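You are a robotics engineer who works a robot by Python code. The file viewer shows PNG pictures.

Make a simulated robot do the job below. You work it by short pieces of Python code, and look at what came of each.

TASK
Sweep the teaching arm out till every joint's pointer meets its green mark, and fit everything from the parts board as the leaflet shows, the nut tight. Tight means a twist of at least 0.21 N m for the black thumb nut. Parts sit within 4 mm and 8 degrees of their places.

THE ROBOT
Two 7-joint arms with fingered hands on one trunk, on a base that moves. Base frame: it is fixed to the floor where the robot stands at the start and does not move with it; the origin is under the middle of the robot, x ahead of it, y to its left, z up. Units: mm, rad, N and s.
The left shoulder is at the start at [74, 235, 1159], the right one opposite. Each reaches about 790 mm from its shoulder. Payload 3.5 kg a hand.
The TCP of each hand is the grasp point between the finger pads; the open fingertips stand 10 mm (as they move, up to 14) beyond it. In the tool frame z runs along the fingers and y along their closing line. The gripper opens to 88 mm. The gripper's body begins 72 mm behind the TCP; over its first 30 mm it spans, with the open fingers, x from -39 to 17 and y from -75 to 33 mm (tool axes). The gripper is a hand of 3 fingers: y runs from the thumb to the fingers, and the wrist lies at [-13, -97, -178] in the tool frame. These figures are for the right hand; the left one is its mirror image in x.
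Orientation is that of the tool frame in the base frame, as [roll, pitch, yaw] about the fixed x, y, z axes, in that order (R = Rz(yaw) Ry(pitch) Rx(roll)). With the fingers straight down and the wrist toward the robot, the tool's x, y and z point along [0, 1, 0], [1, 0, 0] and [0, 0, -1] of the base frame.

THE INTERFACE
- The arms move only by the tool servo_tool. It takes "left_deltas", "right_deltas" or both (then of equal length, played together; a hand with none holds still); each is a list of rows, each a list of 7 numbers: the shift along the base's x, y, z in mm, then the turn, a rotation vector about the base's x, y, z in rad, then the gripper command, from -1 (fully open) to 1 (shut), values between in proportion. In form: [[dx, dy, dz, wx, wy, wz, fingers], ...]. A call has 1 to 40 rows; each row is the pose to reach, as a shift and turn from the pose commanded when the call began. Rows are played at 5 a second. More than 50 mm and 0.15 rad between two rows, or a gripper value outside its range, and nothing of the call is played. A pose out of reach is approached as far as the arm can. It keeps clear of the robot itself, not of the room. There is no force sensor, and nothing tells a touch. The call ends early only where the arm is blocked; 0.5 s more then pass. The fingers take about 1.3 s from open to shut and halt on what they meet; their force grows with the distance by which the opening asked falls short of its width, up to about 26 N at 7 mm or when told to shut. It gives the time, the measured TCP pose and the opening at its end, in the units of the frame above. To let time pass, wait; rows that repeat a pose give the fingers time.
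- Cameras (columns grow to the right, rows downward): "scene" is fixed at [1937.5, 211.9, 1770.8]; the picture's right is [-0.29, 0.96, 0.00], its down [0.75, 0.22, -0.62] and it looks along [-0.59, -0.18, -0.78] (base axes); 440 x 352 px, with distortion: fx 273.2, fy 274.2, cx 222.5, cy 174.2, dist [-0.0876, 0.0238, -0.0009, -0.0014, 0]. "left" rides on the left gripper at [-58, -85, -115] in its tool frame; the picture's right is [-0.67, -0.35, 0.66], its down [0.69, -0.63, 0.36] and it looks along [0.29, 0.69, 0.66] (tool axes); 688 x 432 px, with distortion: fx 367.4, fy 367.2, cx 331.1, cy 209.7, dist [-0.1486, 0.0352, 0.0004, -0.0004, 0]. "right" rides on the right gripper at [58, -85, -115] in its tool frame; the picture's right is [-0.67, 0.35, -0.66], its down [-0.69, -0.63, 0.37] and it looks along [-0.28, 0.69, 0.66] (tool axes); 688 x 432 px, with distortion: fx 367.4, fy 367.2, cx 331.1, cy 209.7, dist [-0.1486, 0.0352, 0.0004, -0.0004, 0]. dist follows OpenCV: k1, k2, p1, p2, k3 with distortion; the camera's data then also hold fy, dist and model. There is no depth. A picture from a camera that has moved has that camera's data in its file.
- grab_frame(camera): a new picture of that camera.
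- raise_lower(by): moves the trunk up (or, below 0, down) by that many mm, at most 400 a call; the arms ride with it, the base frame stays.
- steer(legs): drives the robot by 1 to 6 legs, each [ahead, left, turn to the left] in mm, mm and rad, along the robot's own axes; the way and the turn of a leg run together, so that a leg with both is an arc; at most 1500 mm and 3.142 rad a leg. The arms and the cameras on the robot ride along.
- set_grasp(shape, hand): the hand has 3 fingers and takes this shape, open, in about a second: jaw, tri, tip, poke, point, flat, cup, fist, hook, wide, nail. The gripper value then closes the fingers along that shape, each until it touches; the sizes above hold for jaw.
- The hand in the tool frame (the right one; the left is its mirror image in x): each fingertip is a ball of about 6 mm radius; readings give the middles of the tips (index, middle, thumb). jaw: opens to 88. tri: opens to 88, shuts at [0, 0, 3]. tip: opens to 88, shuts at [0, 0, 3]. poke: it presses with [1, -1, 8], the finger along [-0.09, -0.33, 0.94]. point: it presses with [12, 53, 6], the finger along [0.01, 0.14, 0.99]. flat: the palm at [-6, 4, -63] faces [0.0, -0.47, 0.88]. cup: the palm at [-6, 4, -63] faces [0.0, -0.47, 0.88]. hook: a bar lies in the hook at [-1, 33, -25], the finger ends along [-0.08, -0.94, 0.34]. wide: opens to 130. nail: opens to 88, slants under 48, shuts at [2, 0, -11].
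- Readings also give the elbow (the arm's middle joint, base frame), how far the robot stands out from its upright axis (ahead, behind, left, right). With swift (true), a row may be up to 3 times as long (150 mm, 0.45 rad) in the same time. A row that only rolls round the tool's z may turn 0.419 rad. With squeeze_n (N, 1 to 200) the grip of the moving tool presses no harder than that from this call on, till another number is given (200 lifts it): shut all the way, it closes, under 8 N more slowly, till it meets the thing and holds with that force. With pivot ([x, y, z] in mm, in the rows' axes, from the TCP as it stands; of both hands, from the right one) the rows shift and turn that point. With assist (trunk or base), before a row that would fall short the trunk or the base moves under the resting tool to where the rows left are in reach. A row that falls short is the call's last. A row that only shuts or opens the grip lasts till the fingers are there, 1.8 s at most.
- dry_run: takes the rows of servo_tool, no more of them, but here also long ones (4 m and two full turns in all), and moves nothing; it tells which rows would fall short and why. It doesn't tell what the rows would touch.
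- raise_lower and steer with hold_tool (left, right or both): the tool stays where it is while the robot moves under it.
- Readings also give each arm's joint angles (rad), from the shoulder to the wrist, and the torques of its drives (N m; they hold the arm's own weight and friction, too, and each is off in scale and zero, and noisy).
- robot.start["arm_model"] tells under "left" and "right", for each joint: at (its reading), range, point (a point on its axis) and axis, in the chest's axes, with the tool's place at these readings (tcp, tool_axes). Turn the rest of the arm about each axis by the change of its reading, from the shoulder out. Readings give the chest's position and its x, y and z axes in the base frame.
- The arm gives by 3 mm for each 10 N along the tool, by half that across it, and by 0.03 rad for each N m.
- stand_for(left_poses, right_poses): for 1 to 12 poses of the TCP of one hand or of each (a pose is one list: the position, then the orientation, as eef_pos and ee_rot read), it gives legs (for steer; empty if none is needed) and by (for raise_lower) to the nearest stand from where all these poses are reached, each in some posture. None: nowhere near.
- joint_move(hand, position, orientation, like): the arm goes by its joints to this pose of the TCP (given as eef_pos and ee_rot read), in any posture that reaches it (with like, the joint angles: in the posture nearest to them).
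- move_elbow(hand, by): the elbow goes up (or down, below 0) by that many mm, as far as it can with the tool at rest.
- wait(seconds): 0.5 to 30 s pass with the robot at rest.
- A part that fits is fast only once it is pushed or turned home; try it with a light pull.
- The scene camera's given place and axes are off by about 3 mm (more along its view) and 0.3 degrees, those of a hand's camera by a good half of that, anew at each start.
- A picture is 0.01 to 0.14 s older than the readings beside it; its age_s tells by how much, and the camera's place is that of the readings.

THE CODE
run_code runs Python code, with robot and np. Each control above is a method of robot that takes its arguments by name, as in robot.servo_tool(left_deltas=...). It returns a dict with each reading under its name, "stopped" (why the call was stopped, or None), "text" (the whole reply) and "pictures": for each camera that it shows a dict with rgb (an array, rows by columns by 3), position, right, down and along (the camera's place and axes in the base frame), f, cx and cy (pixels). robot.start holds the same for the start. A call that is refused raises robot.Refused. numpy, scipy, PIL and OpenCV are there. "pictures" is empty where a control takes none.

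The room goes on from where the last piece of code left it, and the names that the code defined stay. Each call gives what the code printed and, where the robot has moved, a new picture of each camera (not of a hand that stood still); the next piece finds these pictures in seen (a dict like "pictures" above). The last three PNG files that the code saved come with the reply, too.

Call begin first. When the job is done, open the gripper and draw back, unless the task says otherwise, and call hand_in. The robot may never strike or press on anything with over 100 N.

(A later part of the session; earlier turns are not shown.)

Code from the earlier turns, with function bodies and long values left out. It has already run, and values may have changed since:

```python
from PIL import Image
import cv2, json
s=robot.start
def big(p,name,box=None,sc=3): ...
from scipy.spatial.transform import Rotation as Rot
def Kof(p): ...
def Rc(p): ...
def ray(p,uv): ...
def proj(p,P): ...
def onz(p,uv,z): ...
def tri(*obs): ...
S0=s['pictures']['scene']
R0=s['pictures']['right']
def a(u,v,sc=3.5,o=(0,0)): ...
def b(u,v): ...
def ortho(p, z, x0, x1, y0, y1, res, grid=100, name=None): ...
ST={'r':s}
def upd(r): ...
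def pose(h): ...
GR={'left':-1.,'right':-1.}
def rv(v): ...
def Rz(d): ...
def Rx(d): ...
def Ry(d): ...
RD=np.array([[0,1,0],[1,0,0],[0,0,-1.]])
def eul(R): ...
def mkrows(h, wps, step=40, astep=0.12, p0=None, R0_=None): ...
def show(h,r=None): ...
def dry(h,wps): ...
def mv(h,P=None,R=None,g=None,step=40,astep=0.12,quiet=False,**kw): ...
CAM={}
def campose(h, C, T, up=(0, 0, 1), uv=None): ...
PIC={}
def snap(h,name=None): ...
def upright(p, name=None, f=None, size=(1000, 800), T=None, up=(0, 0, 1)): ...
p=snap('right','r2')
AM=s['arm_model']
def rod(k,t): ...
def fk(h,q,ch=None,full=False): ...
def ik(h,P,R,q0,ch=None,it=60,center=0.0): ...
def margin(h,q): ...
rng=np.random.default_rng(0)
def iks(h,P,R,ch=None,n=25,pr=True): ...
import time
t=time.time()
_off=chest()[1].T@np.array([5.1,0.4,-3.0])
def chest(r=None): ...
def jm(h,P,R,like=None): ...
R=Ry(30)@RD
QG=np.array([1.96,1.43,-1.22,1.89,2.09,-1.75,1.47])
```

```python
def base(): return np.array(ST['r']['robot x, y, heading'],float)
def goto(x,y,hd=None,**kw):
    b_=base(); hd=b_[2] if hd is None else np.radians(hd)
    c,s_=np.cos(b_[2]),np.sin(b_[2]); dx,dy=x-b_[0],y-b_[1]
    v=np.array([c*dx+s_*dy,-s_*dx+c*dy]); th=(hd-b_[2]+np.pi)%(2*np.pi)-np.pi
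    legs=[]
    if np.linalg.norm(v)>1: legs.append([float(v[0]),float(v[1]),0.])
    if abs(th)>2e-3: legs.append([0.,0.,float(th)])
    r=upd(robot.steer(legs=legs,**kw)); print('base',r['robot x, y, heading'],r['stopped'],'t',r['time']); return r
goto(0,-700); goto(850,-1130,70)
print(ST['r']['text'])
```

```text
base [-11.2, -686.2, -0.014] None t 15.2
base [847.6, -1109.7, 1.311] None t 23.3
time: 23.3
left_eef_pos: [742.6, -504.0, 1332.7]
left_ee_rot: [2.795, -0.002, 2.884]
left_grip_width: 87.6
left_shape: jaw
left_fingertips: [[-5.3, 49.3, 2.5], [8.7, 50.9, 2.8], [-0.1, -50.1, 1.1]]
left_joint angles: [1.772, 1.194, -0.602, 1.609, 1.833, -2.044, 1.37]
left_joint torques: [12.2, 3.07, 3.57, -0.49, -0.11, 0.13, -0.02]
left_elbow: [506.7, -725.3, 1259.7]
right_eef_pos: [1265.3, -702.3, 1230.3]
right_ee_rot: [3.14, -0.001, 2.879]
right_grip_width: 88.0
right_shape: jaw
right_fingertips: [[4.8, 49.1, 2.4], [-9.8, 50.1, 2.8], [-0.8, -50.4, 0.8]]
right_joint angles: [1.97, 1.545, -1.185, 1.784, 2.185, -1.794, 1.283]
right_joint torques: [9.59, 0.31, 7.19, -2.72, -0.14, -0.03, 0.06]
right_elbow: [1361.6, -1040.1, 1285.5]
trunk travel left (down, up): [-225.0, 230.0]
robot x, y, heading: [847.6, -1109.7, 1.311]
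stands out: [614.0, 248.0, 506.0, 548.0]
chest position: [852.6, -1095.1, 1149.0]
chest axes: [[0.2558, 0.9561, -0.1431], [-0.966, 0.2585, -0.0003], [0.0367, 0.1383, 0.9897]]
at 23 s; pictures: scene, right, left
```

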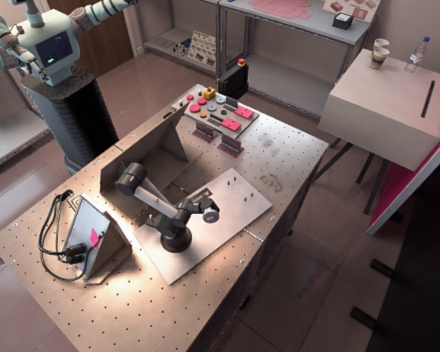

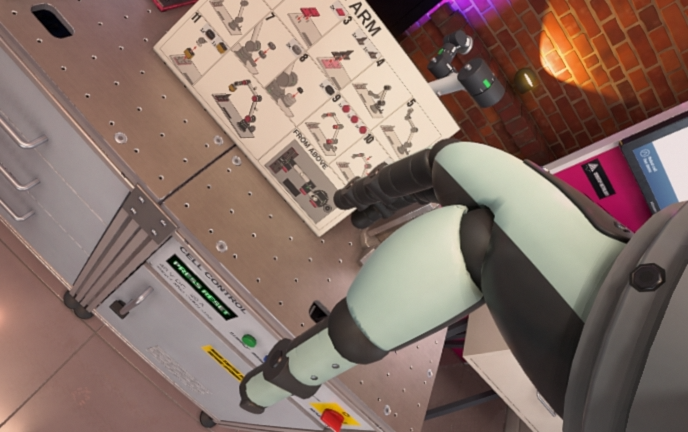

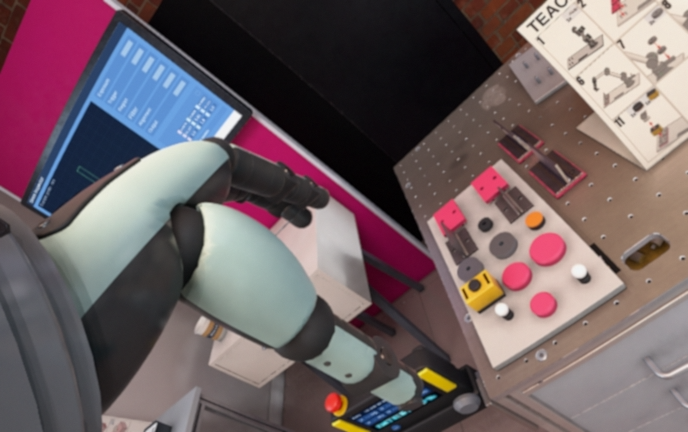

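```python
PIC['r4']=seen['right'];PIC['l4']=seen['left']
r4=PIC['r4'];l4=PIC['l4']
print(tri((R0,b(900,362)),(r4,(153,47)),(l4,(646,169))))
print(tri((R0,b(1168,312)),(r4,(319,237))))
print(tri((S0,a(352,594)),(r4,(461,130))))
print(tri((S0,a(666,352)),(l4,(517,28))))
print('elbow',tri((S0,a(462,620)),(r4,(482,84))))
upright(r4,'a.png',f=900,T=[1230,-330,1000],size=(1200,1000))
```

```text
(array([1096.7 , -279.61,  888.18]), array([1.28, 1.86, 2.5 ]))
(array([1490.79, -427.04,  887.3 ]), array([0.55, 0.55]))
(array([1549.38, -284.87, 1146.33]), array([2.87, 2.87]))
(array([1152.29, -142.92, 1145.93]), array([8.75, 8.75]))
elbow (array([1573.34, -155.87, 1185.59]), array([0.37, 0.37]))
at 23 s; pictures: a.png
```

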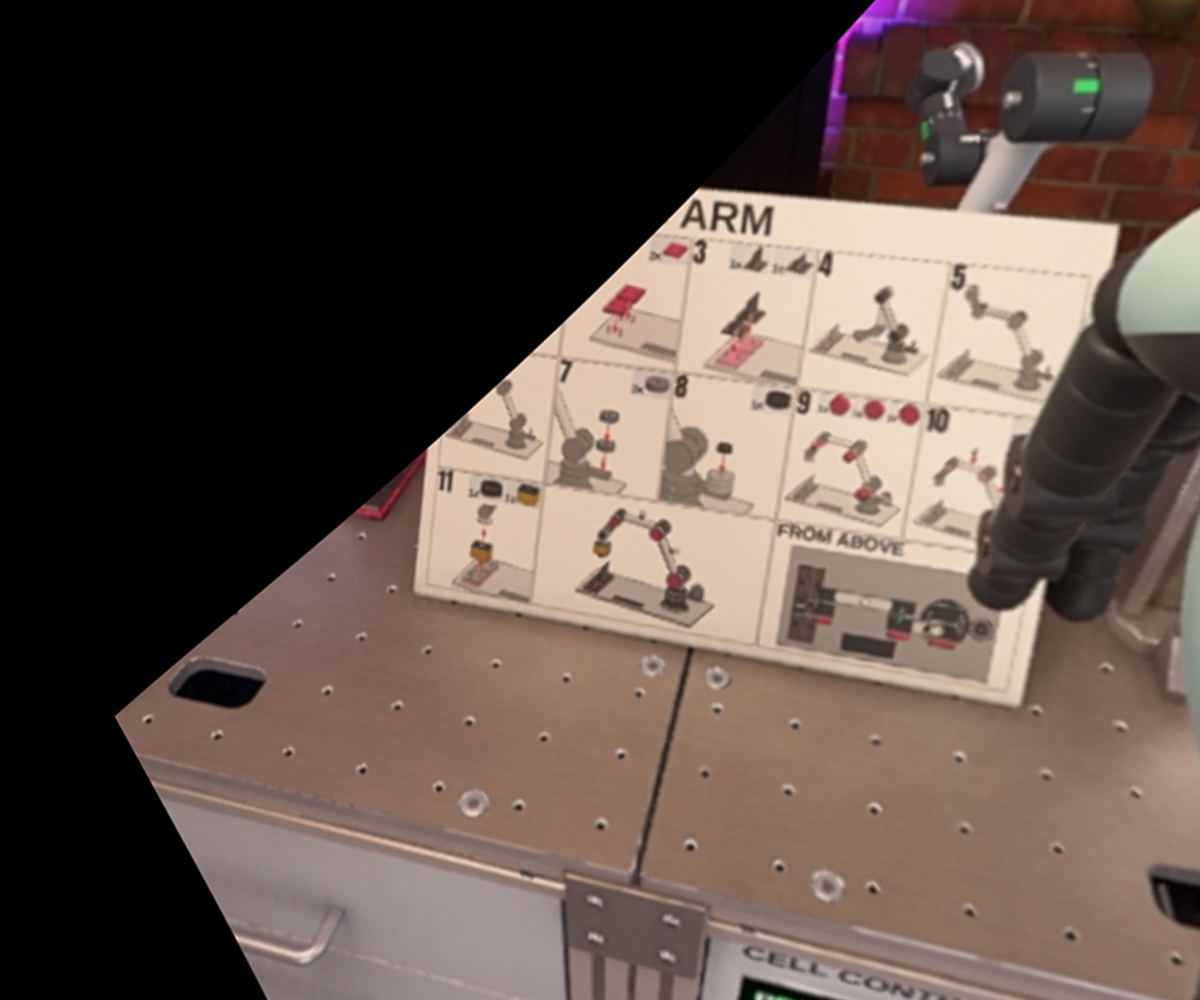

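```python
TA=-20.5; TO=np.array([669.,-312.,0]); RT=Rz(TA)
def T(u,v,z=0): return TO+RT@np.array([u,v,z],float)
def Ti(P): return RT.T@(np.array(P,float)-TO)
for P in ([1096.7,-279.6,888],[1490.8,-427,887],[1549.4,-284.9,1146],[1573,-156,1186],[847.6,-1109.7,0],[945,425,880],[615,-203,878],[1580,-60,880],[1300,100,880]): print(Ti(P))
for uv in [(153,190),(62,110),(285,320)]: print('edge',Ti(onz(r4,uv,885)))
LB=np.array([1096.7,-279.6,888]);Lx=np.array([1490.8,-427,887.3])-LB;Lx/=np.linalg.norm(Lx)
Ly=np.array([1549.4,-284.9,1146.3])-[1490.8,-427,887.3];Ly-=Lx*(Ly@Lx);print(np.linalg.norm(Ly));Ly/=np.linalg.norm(Ly);Ln=np.cross(Lx,Ly);print(Ln)
def rect(p,O,ex,ey,x0,x1,y0,y1,res,name=None):
    xs=np.arange(x0,x1,res);ys=np.arange(y1,y0,-res);X,Y=np.meshgrid(xs,ys)
    P=O+X[...,None]*ex+Y[...,None]*ey
    q=(P.reshape(-1,3)-p['position'])@Rc(p);n=q[:,:2]/np.maximum(q[:,2:],1);r2=(n**2).sum(1);k1,k2,p1,p2,k3=p['dist'];f=1+k1*r2+k2*r2**2
    u=n[:,0]*f+2*p1*n[:,0]*n[:,1]+p2*(r2+2*n[:,0]**2); v=n[:,1]*f+p1*(r2+2*n[:,1]**2)+2*p2*n[:,0]*n[:,1]
    u=u*p['f']+p['cx']; v=v*p['fy']+p['cy']
    im=cv2.remap(p['rgb'],u.reshape(X.shape).astype(np.float32),v.reshape(X.shape).astype(np.float32),cv2.INTER_LANCZOS4)
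    if name: Image.fromarray(im).save(name)
    return im
P=T(560,-450);goto(P[0],P[1],69.5)
print(Ti([*base()[:2],0]),np.degrees(base()[2]))
```

```text
[389.27 180.13 888.  ]
[810.03 180.08 887.  ]
[ 815.16  333.71 1146.  ]
[ 792.12  462.71 1186.  ]
[ 446.65 -684.64    0.  ]
[  0.42 786.98 880.  ]
[-88.75  83.19 878.  ]
[765.06 555.08 880.  ]
[446.75 606.89 880.  ]
edge [579.52   9.88 885.  ]
edge [427.66 -11.15 885.  ]
edge [843.04  18.4  885.  ]
301.14034369299975
[-0.3  -0.81  0.51]
base [1034.5, -925.2, 1.207] None t 26.2
[ 557.1  -446.37    0.  ] 69.15600587229036
at 26 s; pictures: scene, right, left
```

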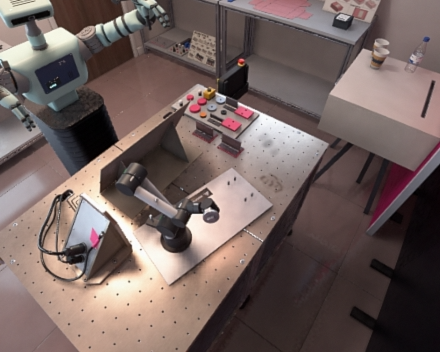

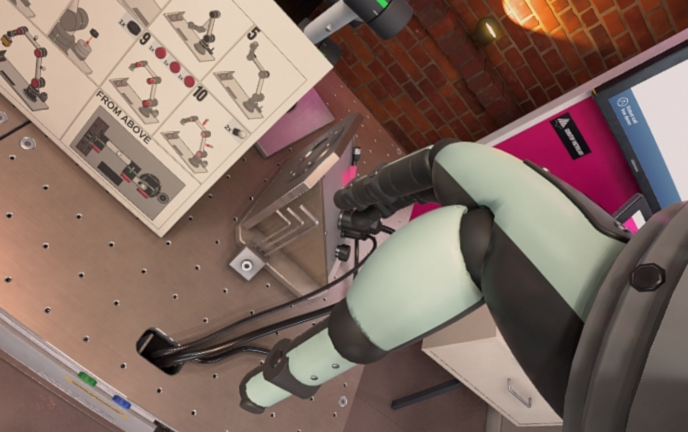

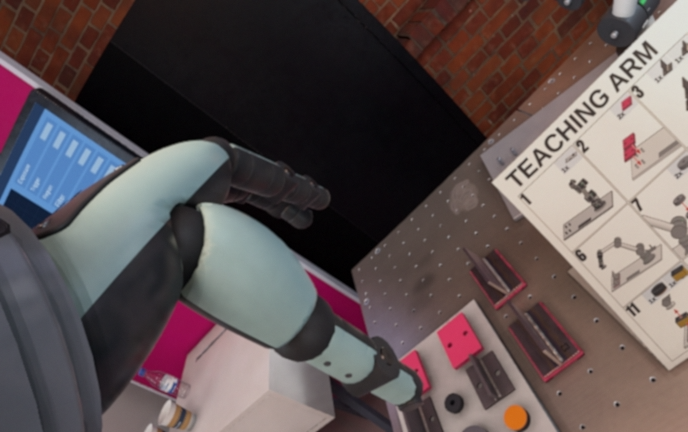

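```python
def shape(h,sh):
    r=upd(robot.set_grasp(shape=sh,hand=h));GR[h]=-1.;print(r[h+'_fingertips'],r[h+'_grip_width'],r['stopped']);return r
shape('right','fist')
def lookpose(h,R,Tg,dist,uv):
    d=np.array([(uv[0]-331)/367,(uv[1]-210)/367,1]);d/=np.linalg.norm(d)
    dw=R@CAM[h][1]@d; C=np.array(Tg)-dw*dist; return C-R@CAM[h][0],dw
FB=np.array([[x,y,z] for x in(-26,26) for y in(-46,40) for z in(-109,-5)])
Rl=Rz(69.5+12)@Ry(-20)@RD
for lx,ly in [(80,200),(210,200),(340,200),(80,120),(210,120),(340,120),(80,50),(210,50),(340,50)]:
    P,dw=lookpose('right',Rl,LB+lx*Lx+ly*Ly,215,(255,135))
    pts=P+FB@Rl.T
    q,e=ik('right',P,Rl,ST['r']['right_joint angles'],center=.3)
    print(Ti(P),'clr',((pts-LB)@Ln).min().round(),pts[:,2].min().round(),np.degrees(np.arccos(-dw@Ln)).round(),q,round(e,3))
```

```text
[[4.5, -5.9, -45.3], [-7.7, -6.1, -42.9], [17.9, 18.0, -16.5]] 0.0 None
[ 540.67  218.28 1067.  ] clr 33.0 1056.0 12.0 [ 1.65  0.56 -1.14  1.37  1.09 -1.33  1.45] 0.0
[ 670.67  218.26 1066.78] clr 33.0 1056.0 12.0 [ 1.54  0.91 -1.11  1.59  1.16 -1.19  1.3 ] 0.0
[ 800.67  218.25 1066.57] clr 33.0 1056.0 12.0 [ 1.42  1.2  -1.07  1.6   1.3  -0.95  0.97] 0.0
[540.55 177.47 998.19] clr 33.0 987.0 12.0 [ 1.49  0.57 -1.15  1.58  0.93 -1.42  1.63] 0.0
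[670.55 177.45 997.98] clr 33.0 987.0 12.0 [ 1.37  0.95 -1.12  1.79  0.96 -1.22  1.48] 0.0
[800.55 177.44 997.76] clr 33.0 987.0 12.0 [ 1.26  1.27 -1.1   1.81  1.04 -0.88  1.19] 0.0
[540.45 141.76 937.99] clr 33.0 927.0 12.0 [ 1.3   0.54 -1.13  1.7   0.77 -1.5   1.7 ] 0.0
[670.45 141.74 937.77] clr 33.0 927.0 12.0 [ 1.19  0.93 -1.09  1.91  0.78 -1.27  1.58] 0.0
[800.45 141.73 937.55] clr 33.0 927.0 12.0 [ 1.09  1.29 -1.09  1.93  0.78 -0.86  1.36] 0.0
at 28 s; pictures: scene, right
```

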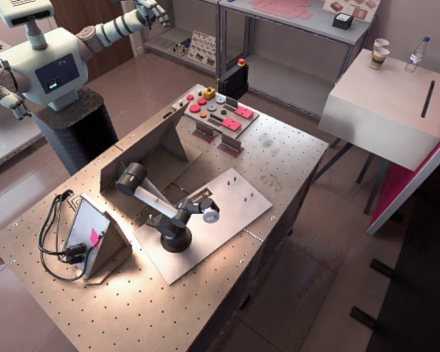

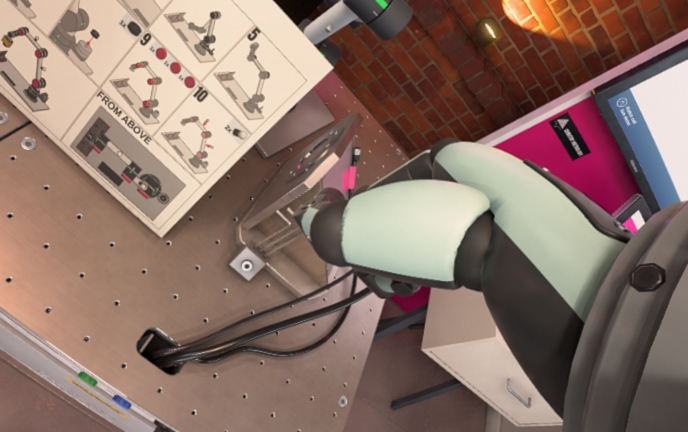

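```python
def leaf(lx,ly,name=None,dist=215,uv=(230,125),hw=95,hh=65):
    P,dw=lookpose('right',Rl,LB+lx*Lx+ly*Ly,dist,uv)
    pts=P+FB@Rl.T; assert ((pts-LB)@Ln).min()>20 and pts[:,2].min()>910,(((pts-LB)@Ln).min(),pts[:,2].min())
    mv('right',P,Rl,quiet=True); p=snap('right','leaf_%d_%d'%(lx,ly))
    return rect(p,LB,Lx,Ly,lx-hw,lx+hw,ly-hh,ly+hh,0.125,name)
mv('right',T(800,120,1150),Rl)
leaf(330,210,'a.png');leaf(210,210,'b.png');leaf(90,210,'c.png');
```

```text
right t 29.1 pos [1461.9, -479.9, 1148.8] rot [2.797, -0.003, 2.995] w 0.0 q [1.621, 1.492, -1.114, 1.963, 1.51, -1.114, 1.15] elb [1565.2, -894.9, 1241.7]
at 34 s; pictures: scene, right, a.png, b.png, c.png
```

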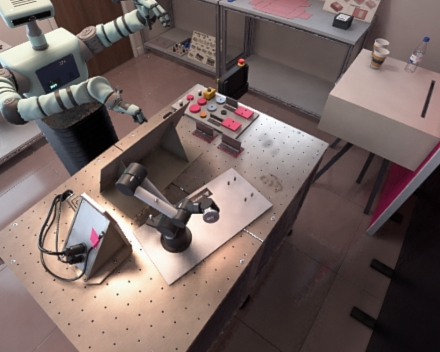

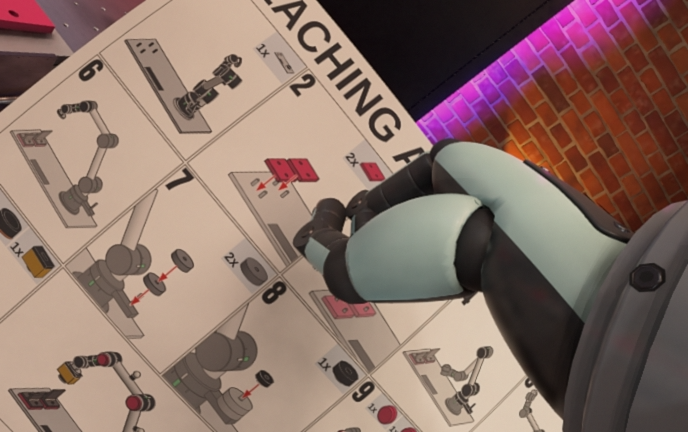

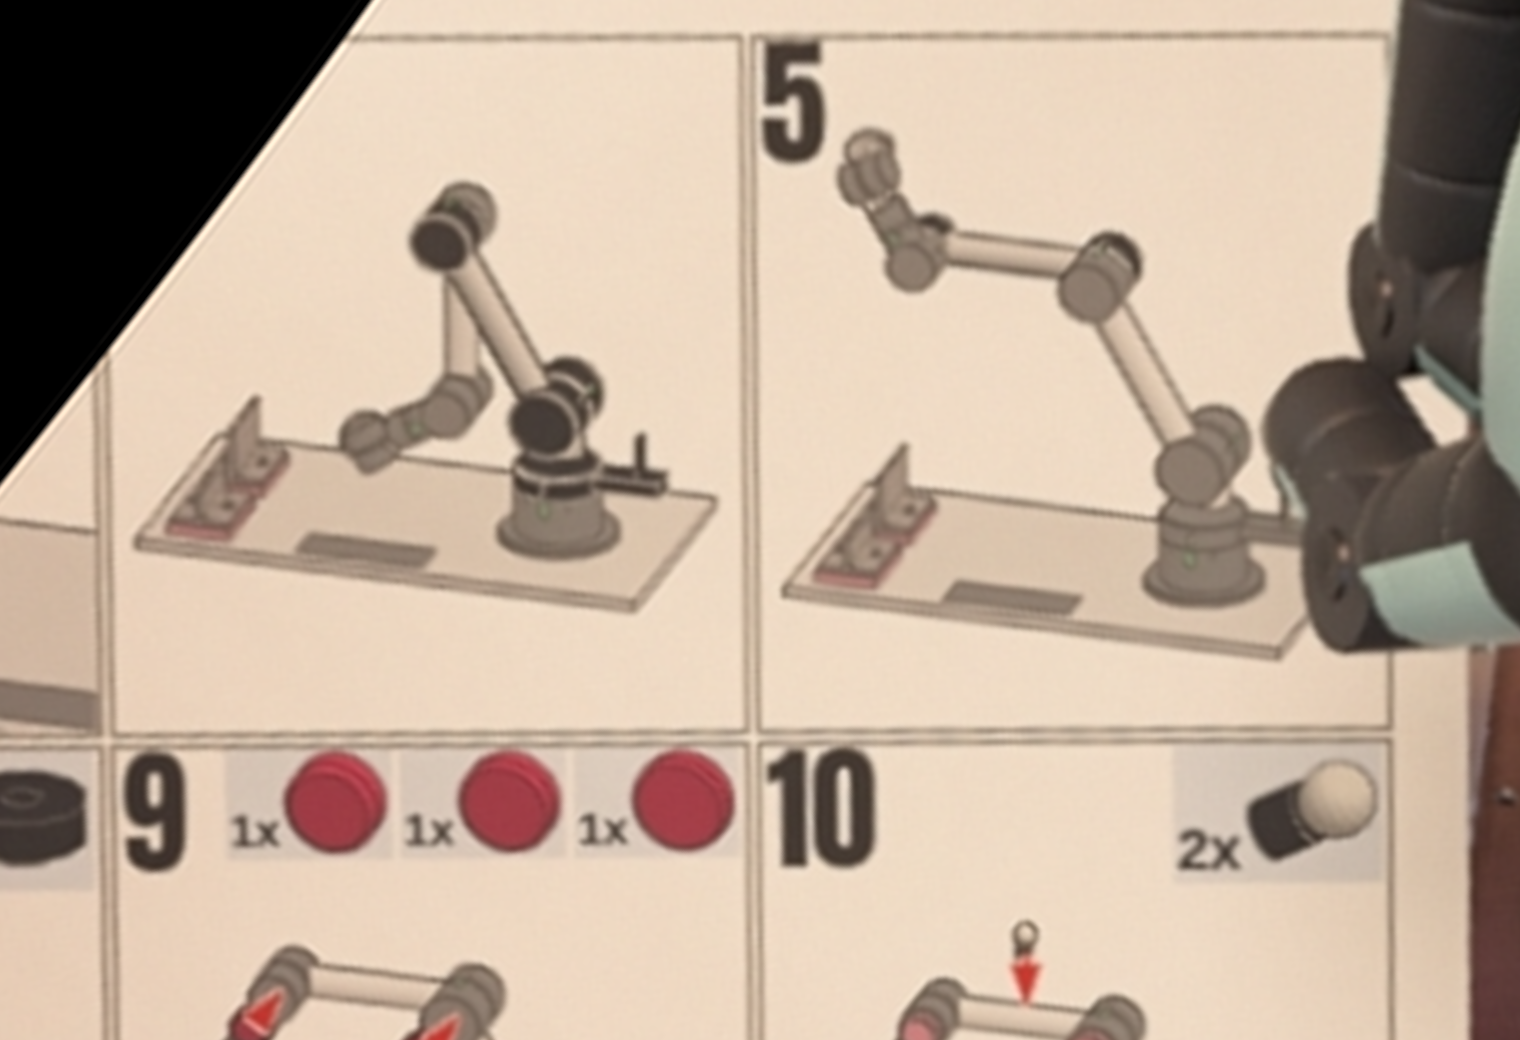

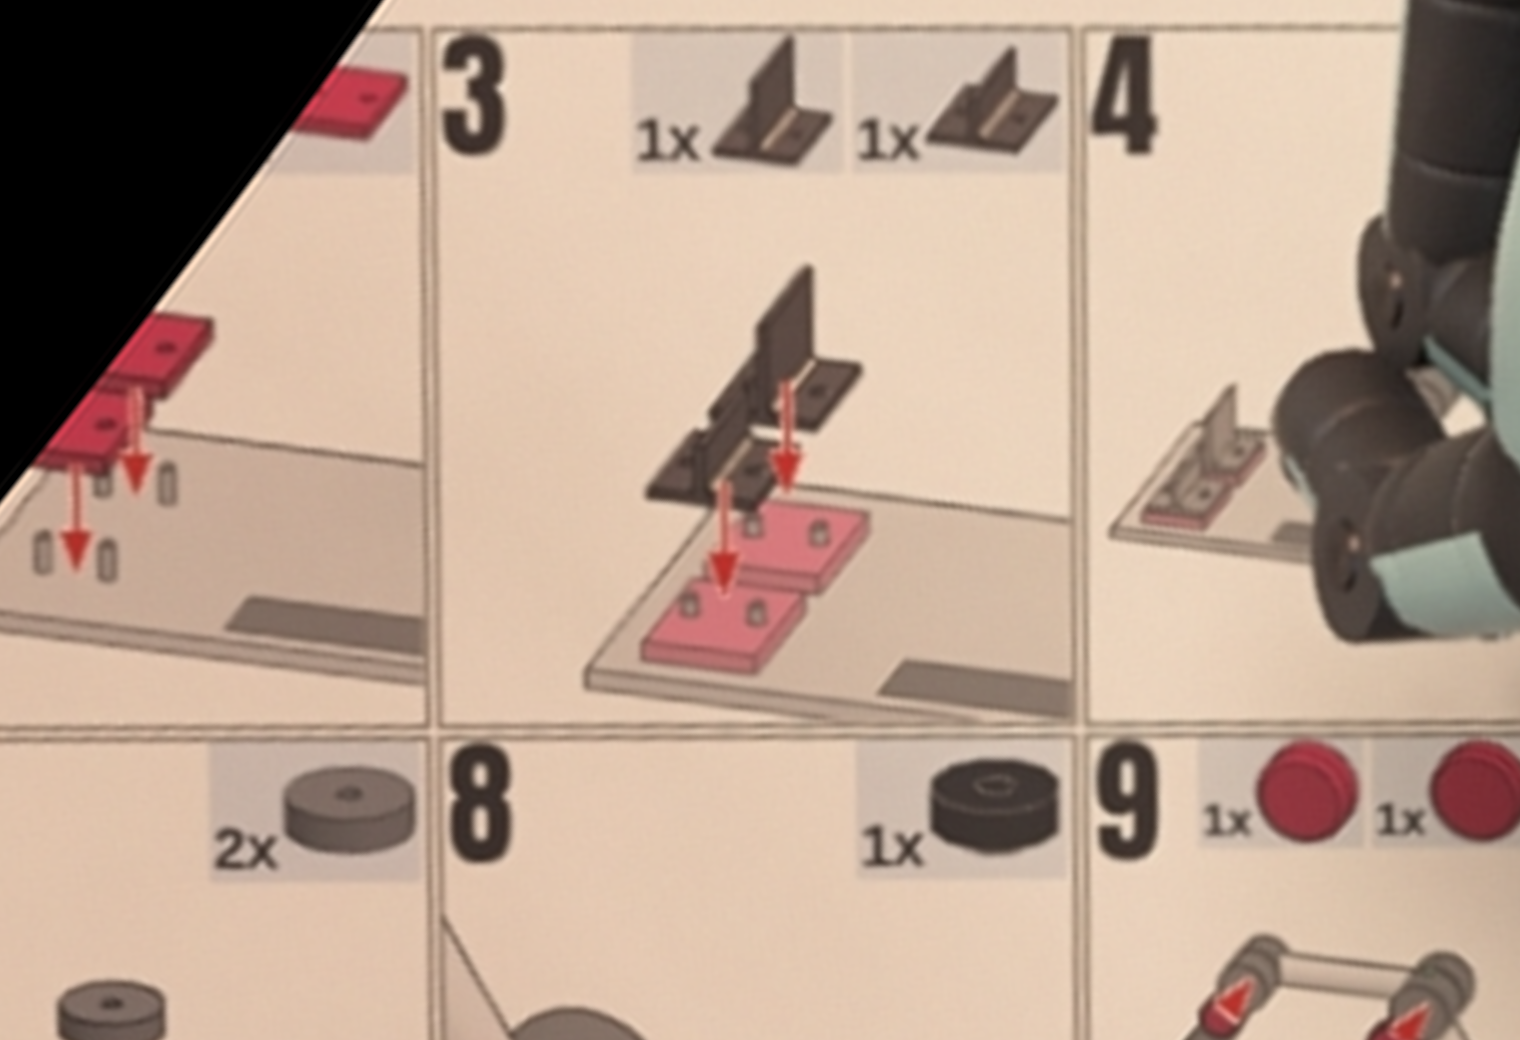

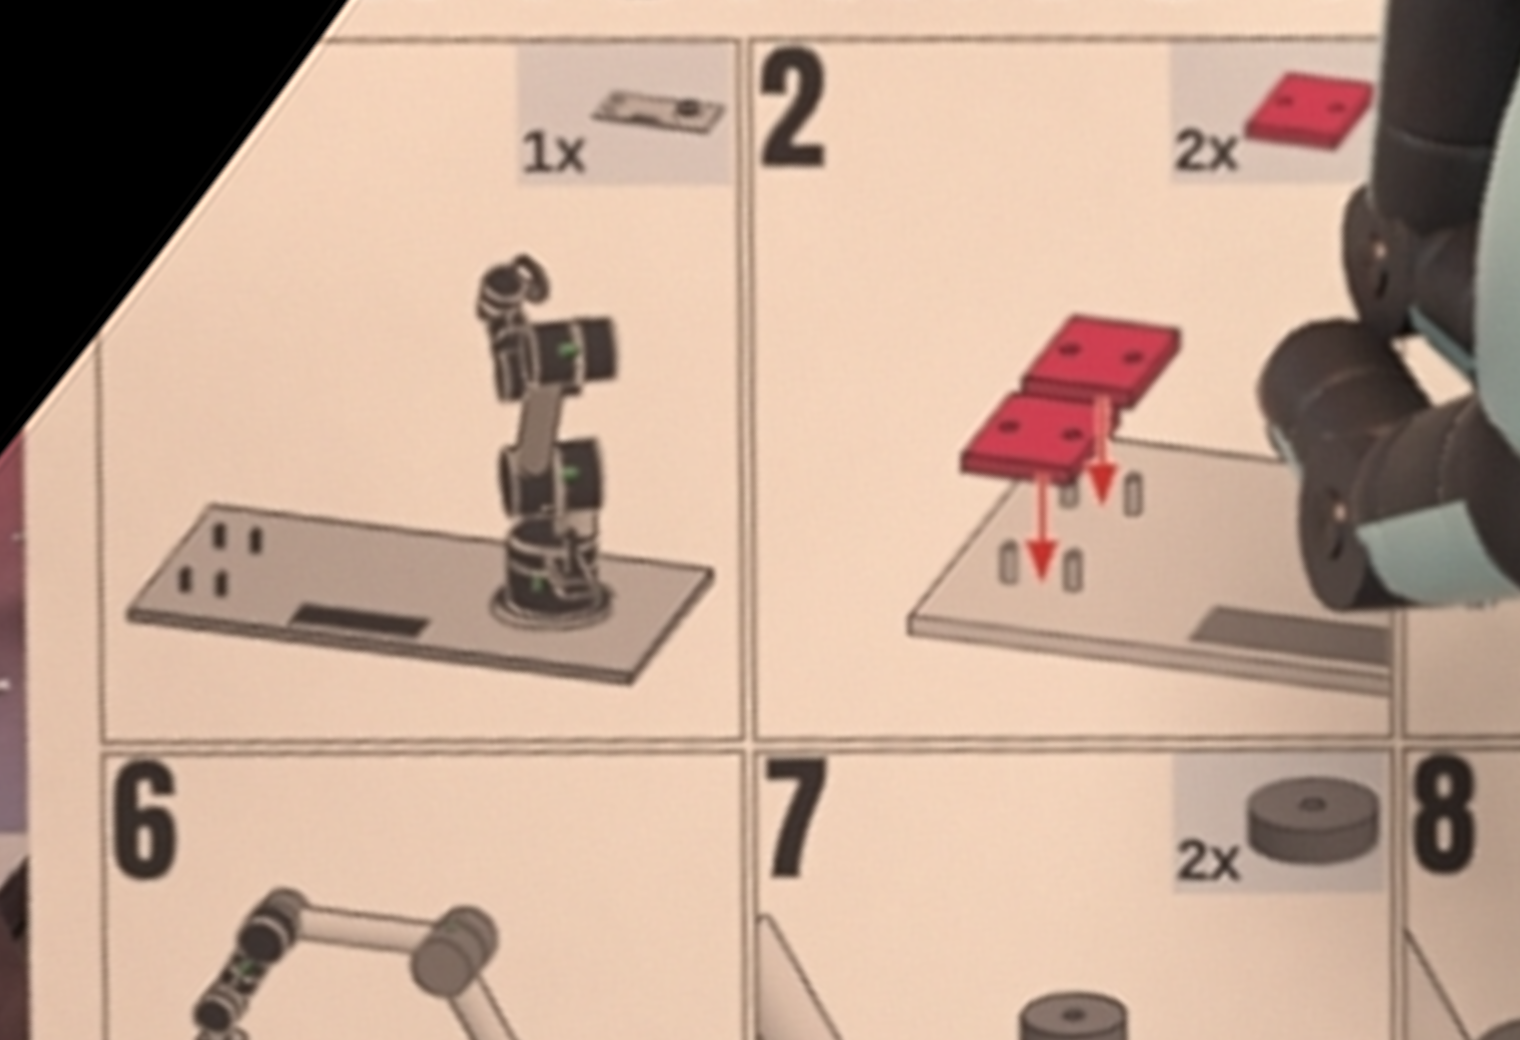

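```python
leaf(90,125,'a.png');leaf(220,125,'b.png');leaf(335,125,'c.png');
```

```text
at 38 s; pictures: scene, right, a.png, b.png, c.png
```

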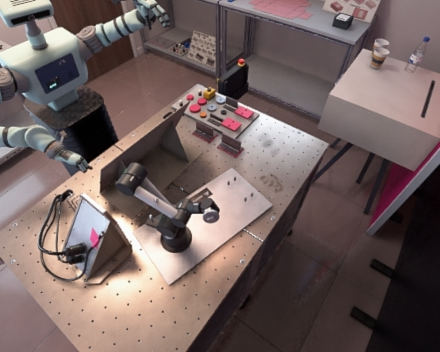

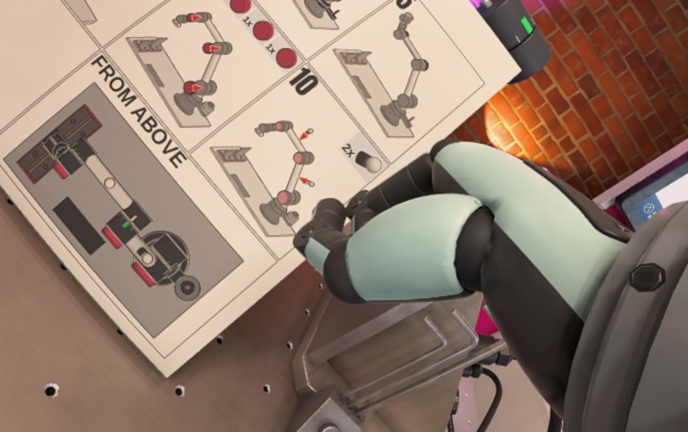

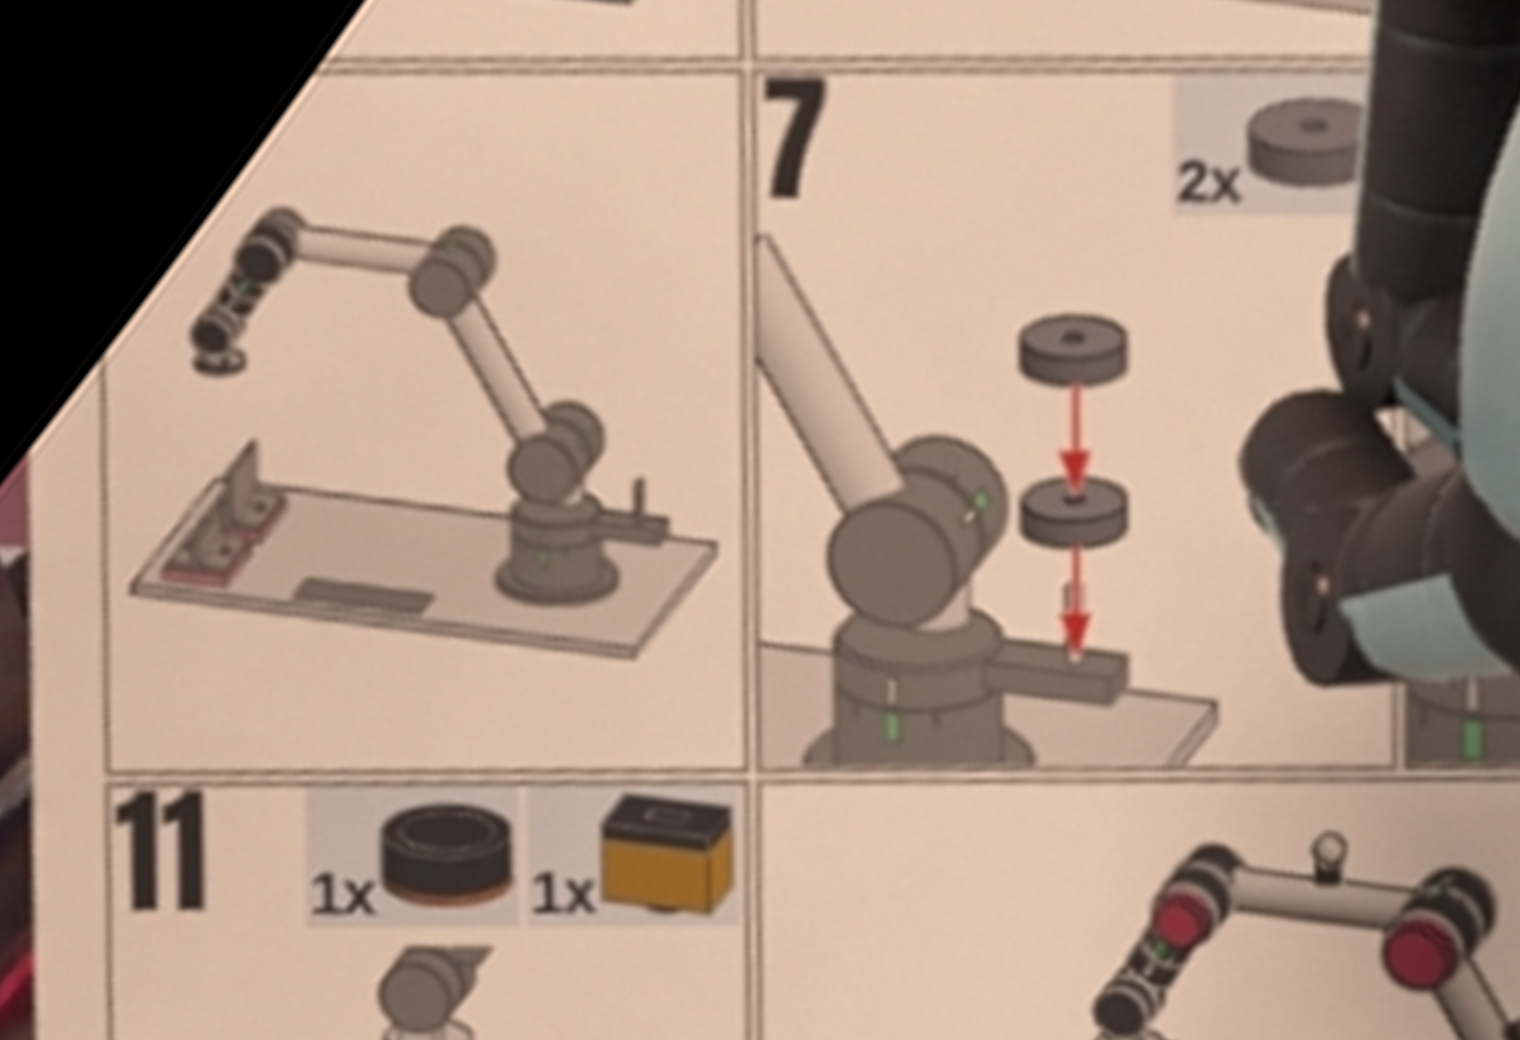

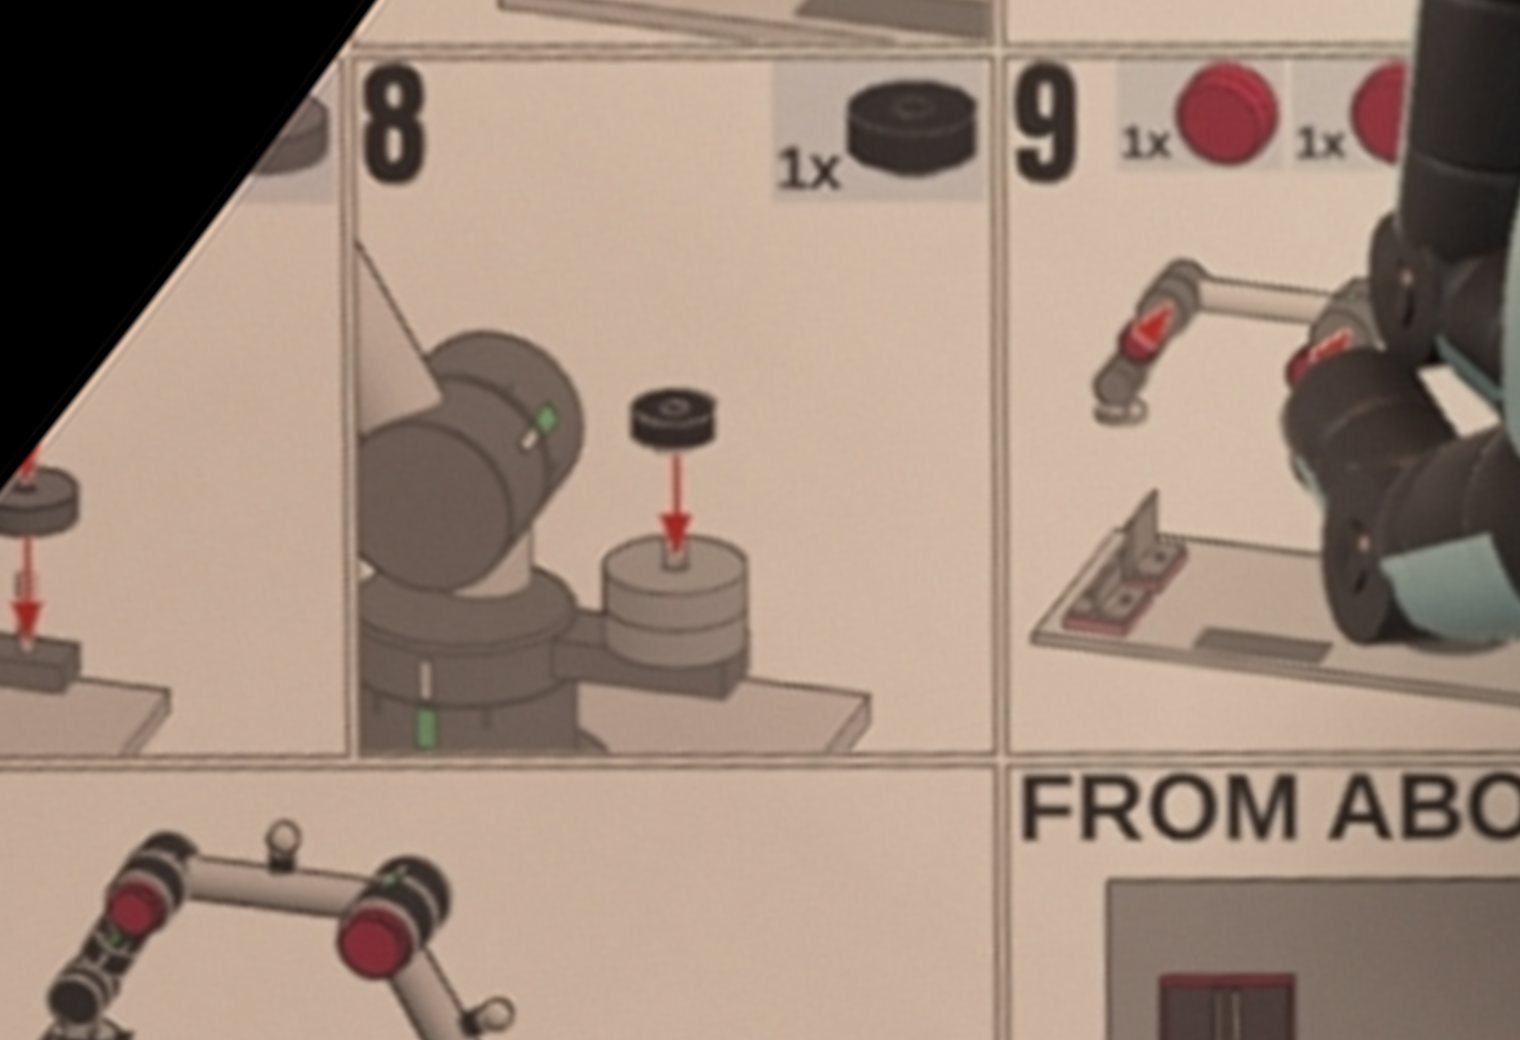

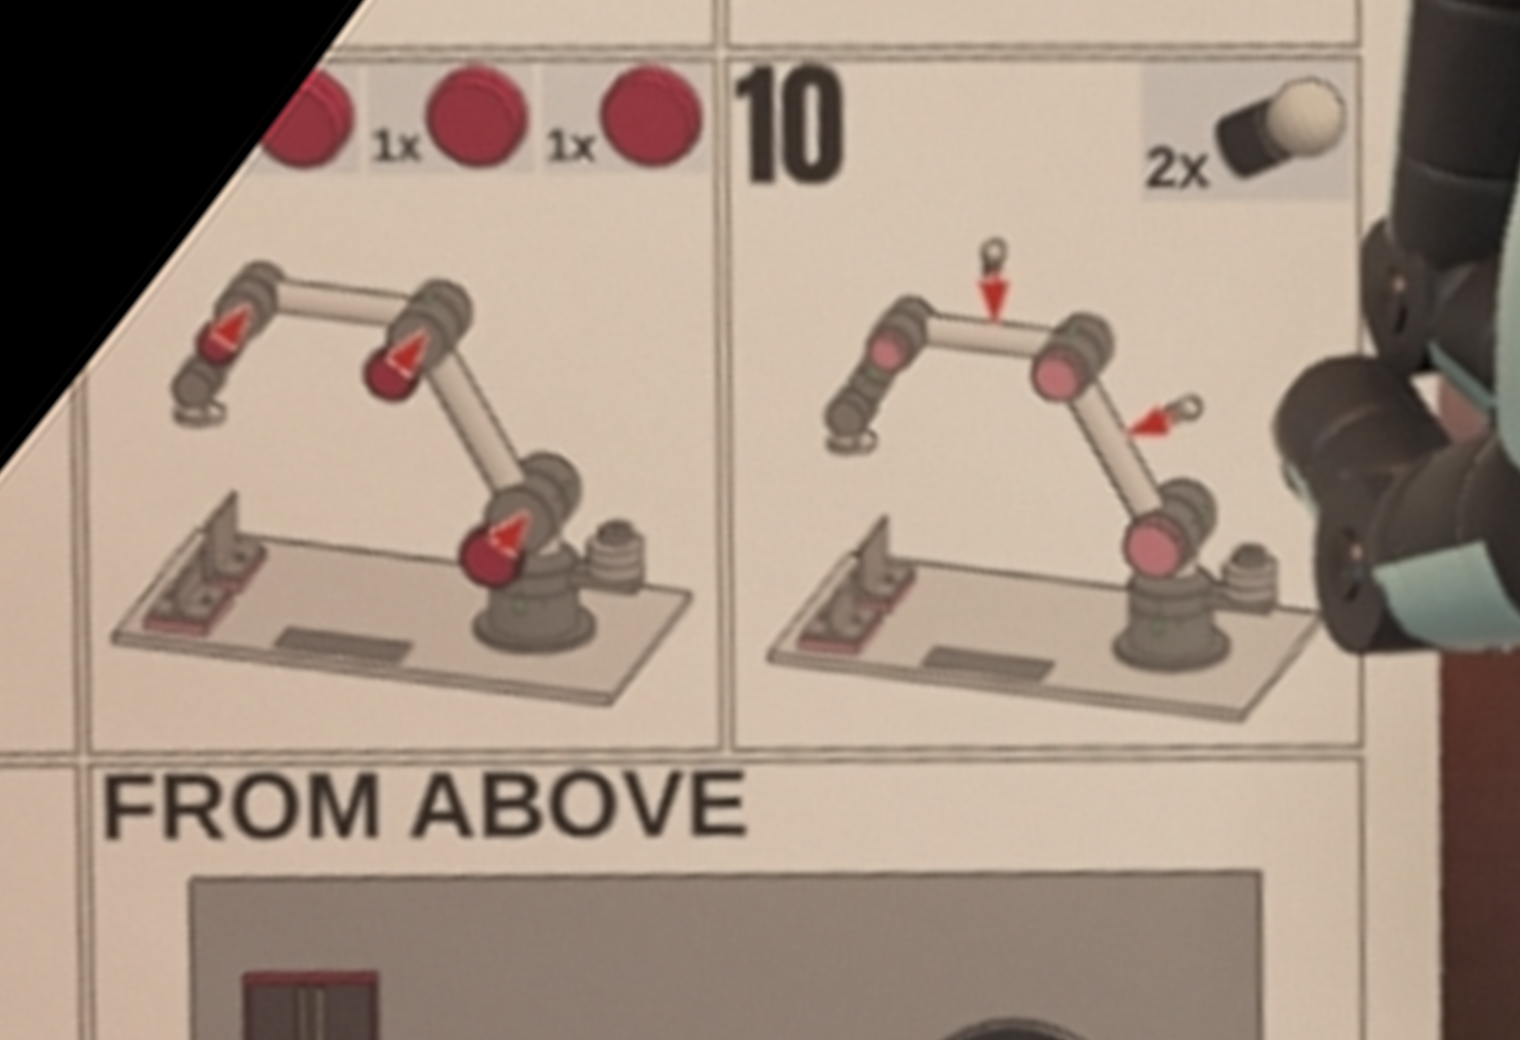

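```python
leaf(335,50,'c.png');leaf(180,50,'b.png');leaf(70,50,'a.png');
```

```text
at 42 s; pictures: scene, right, c.png, b.png, a.png
```

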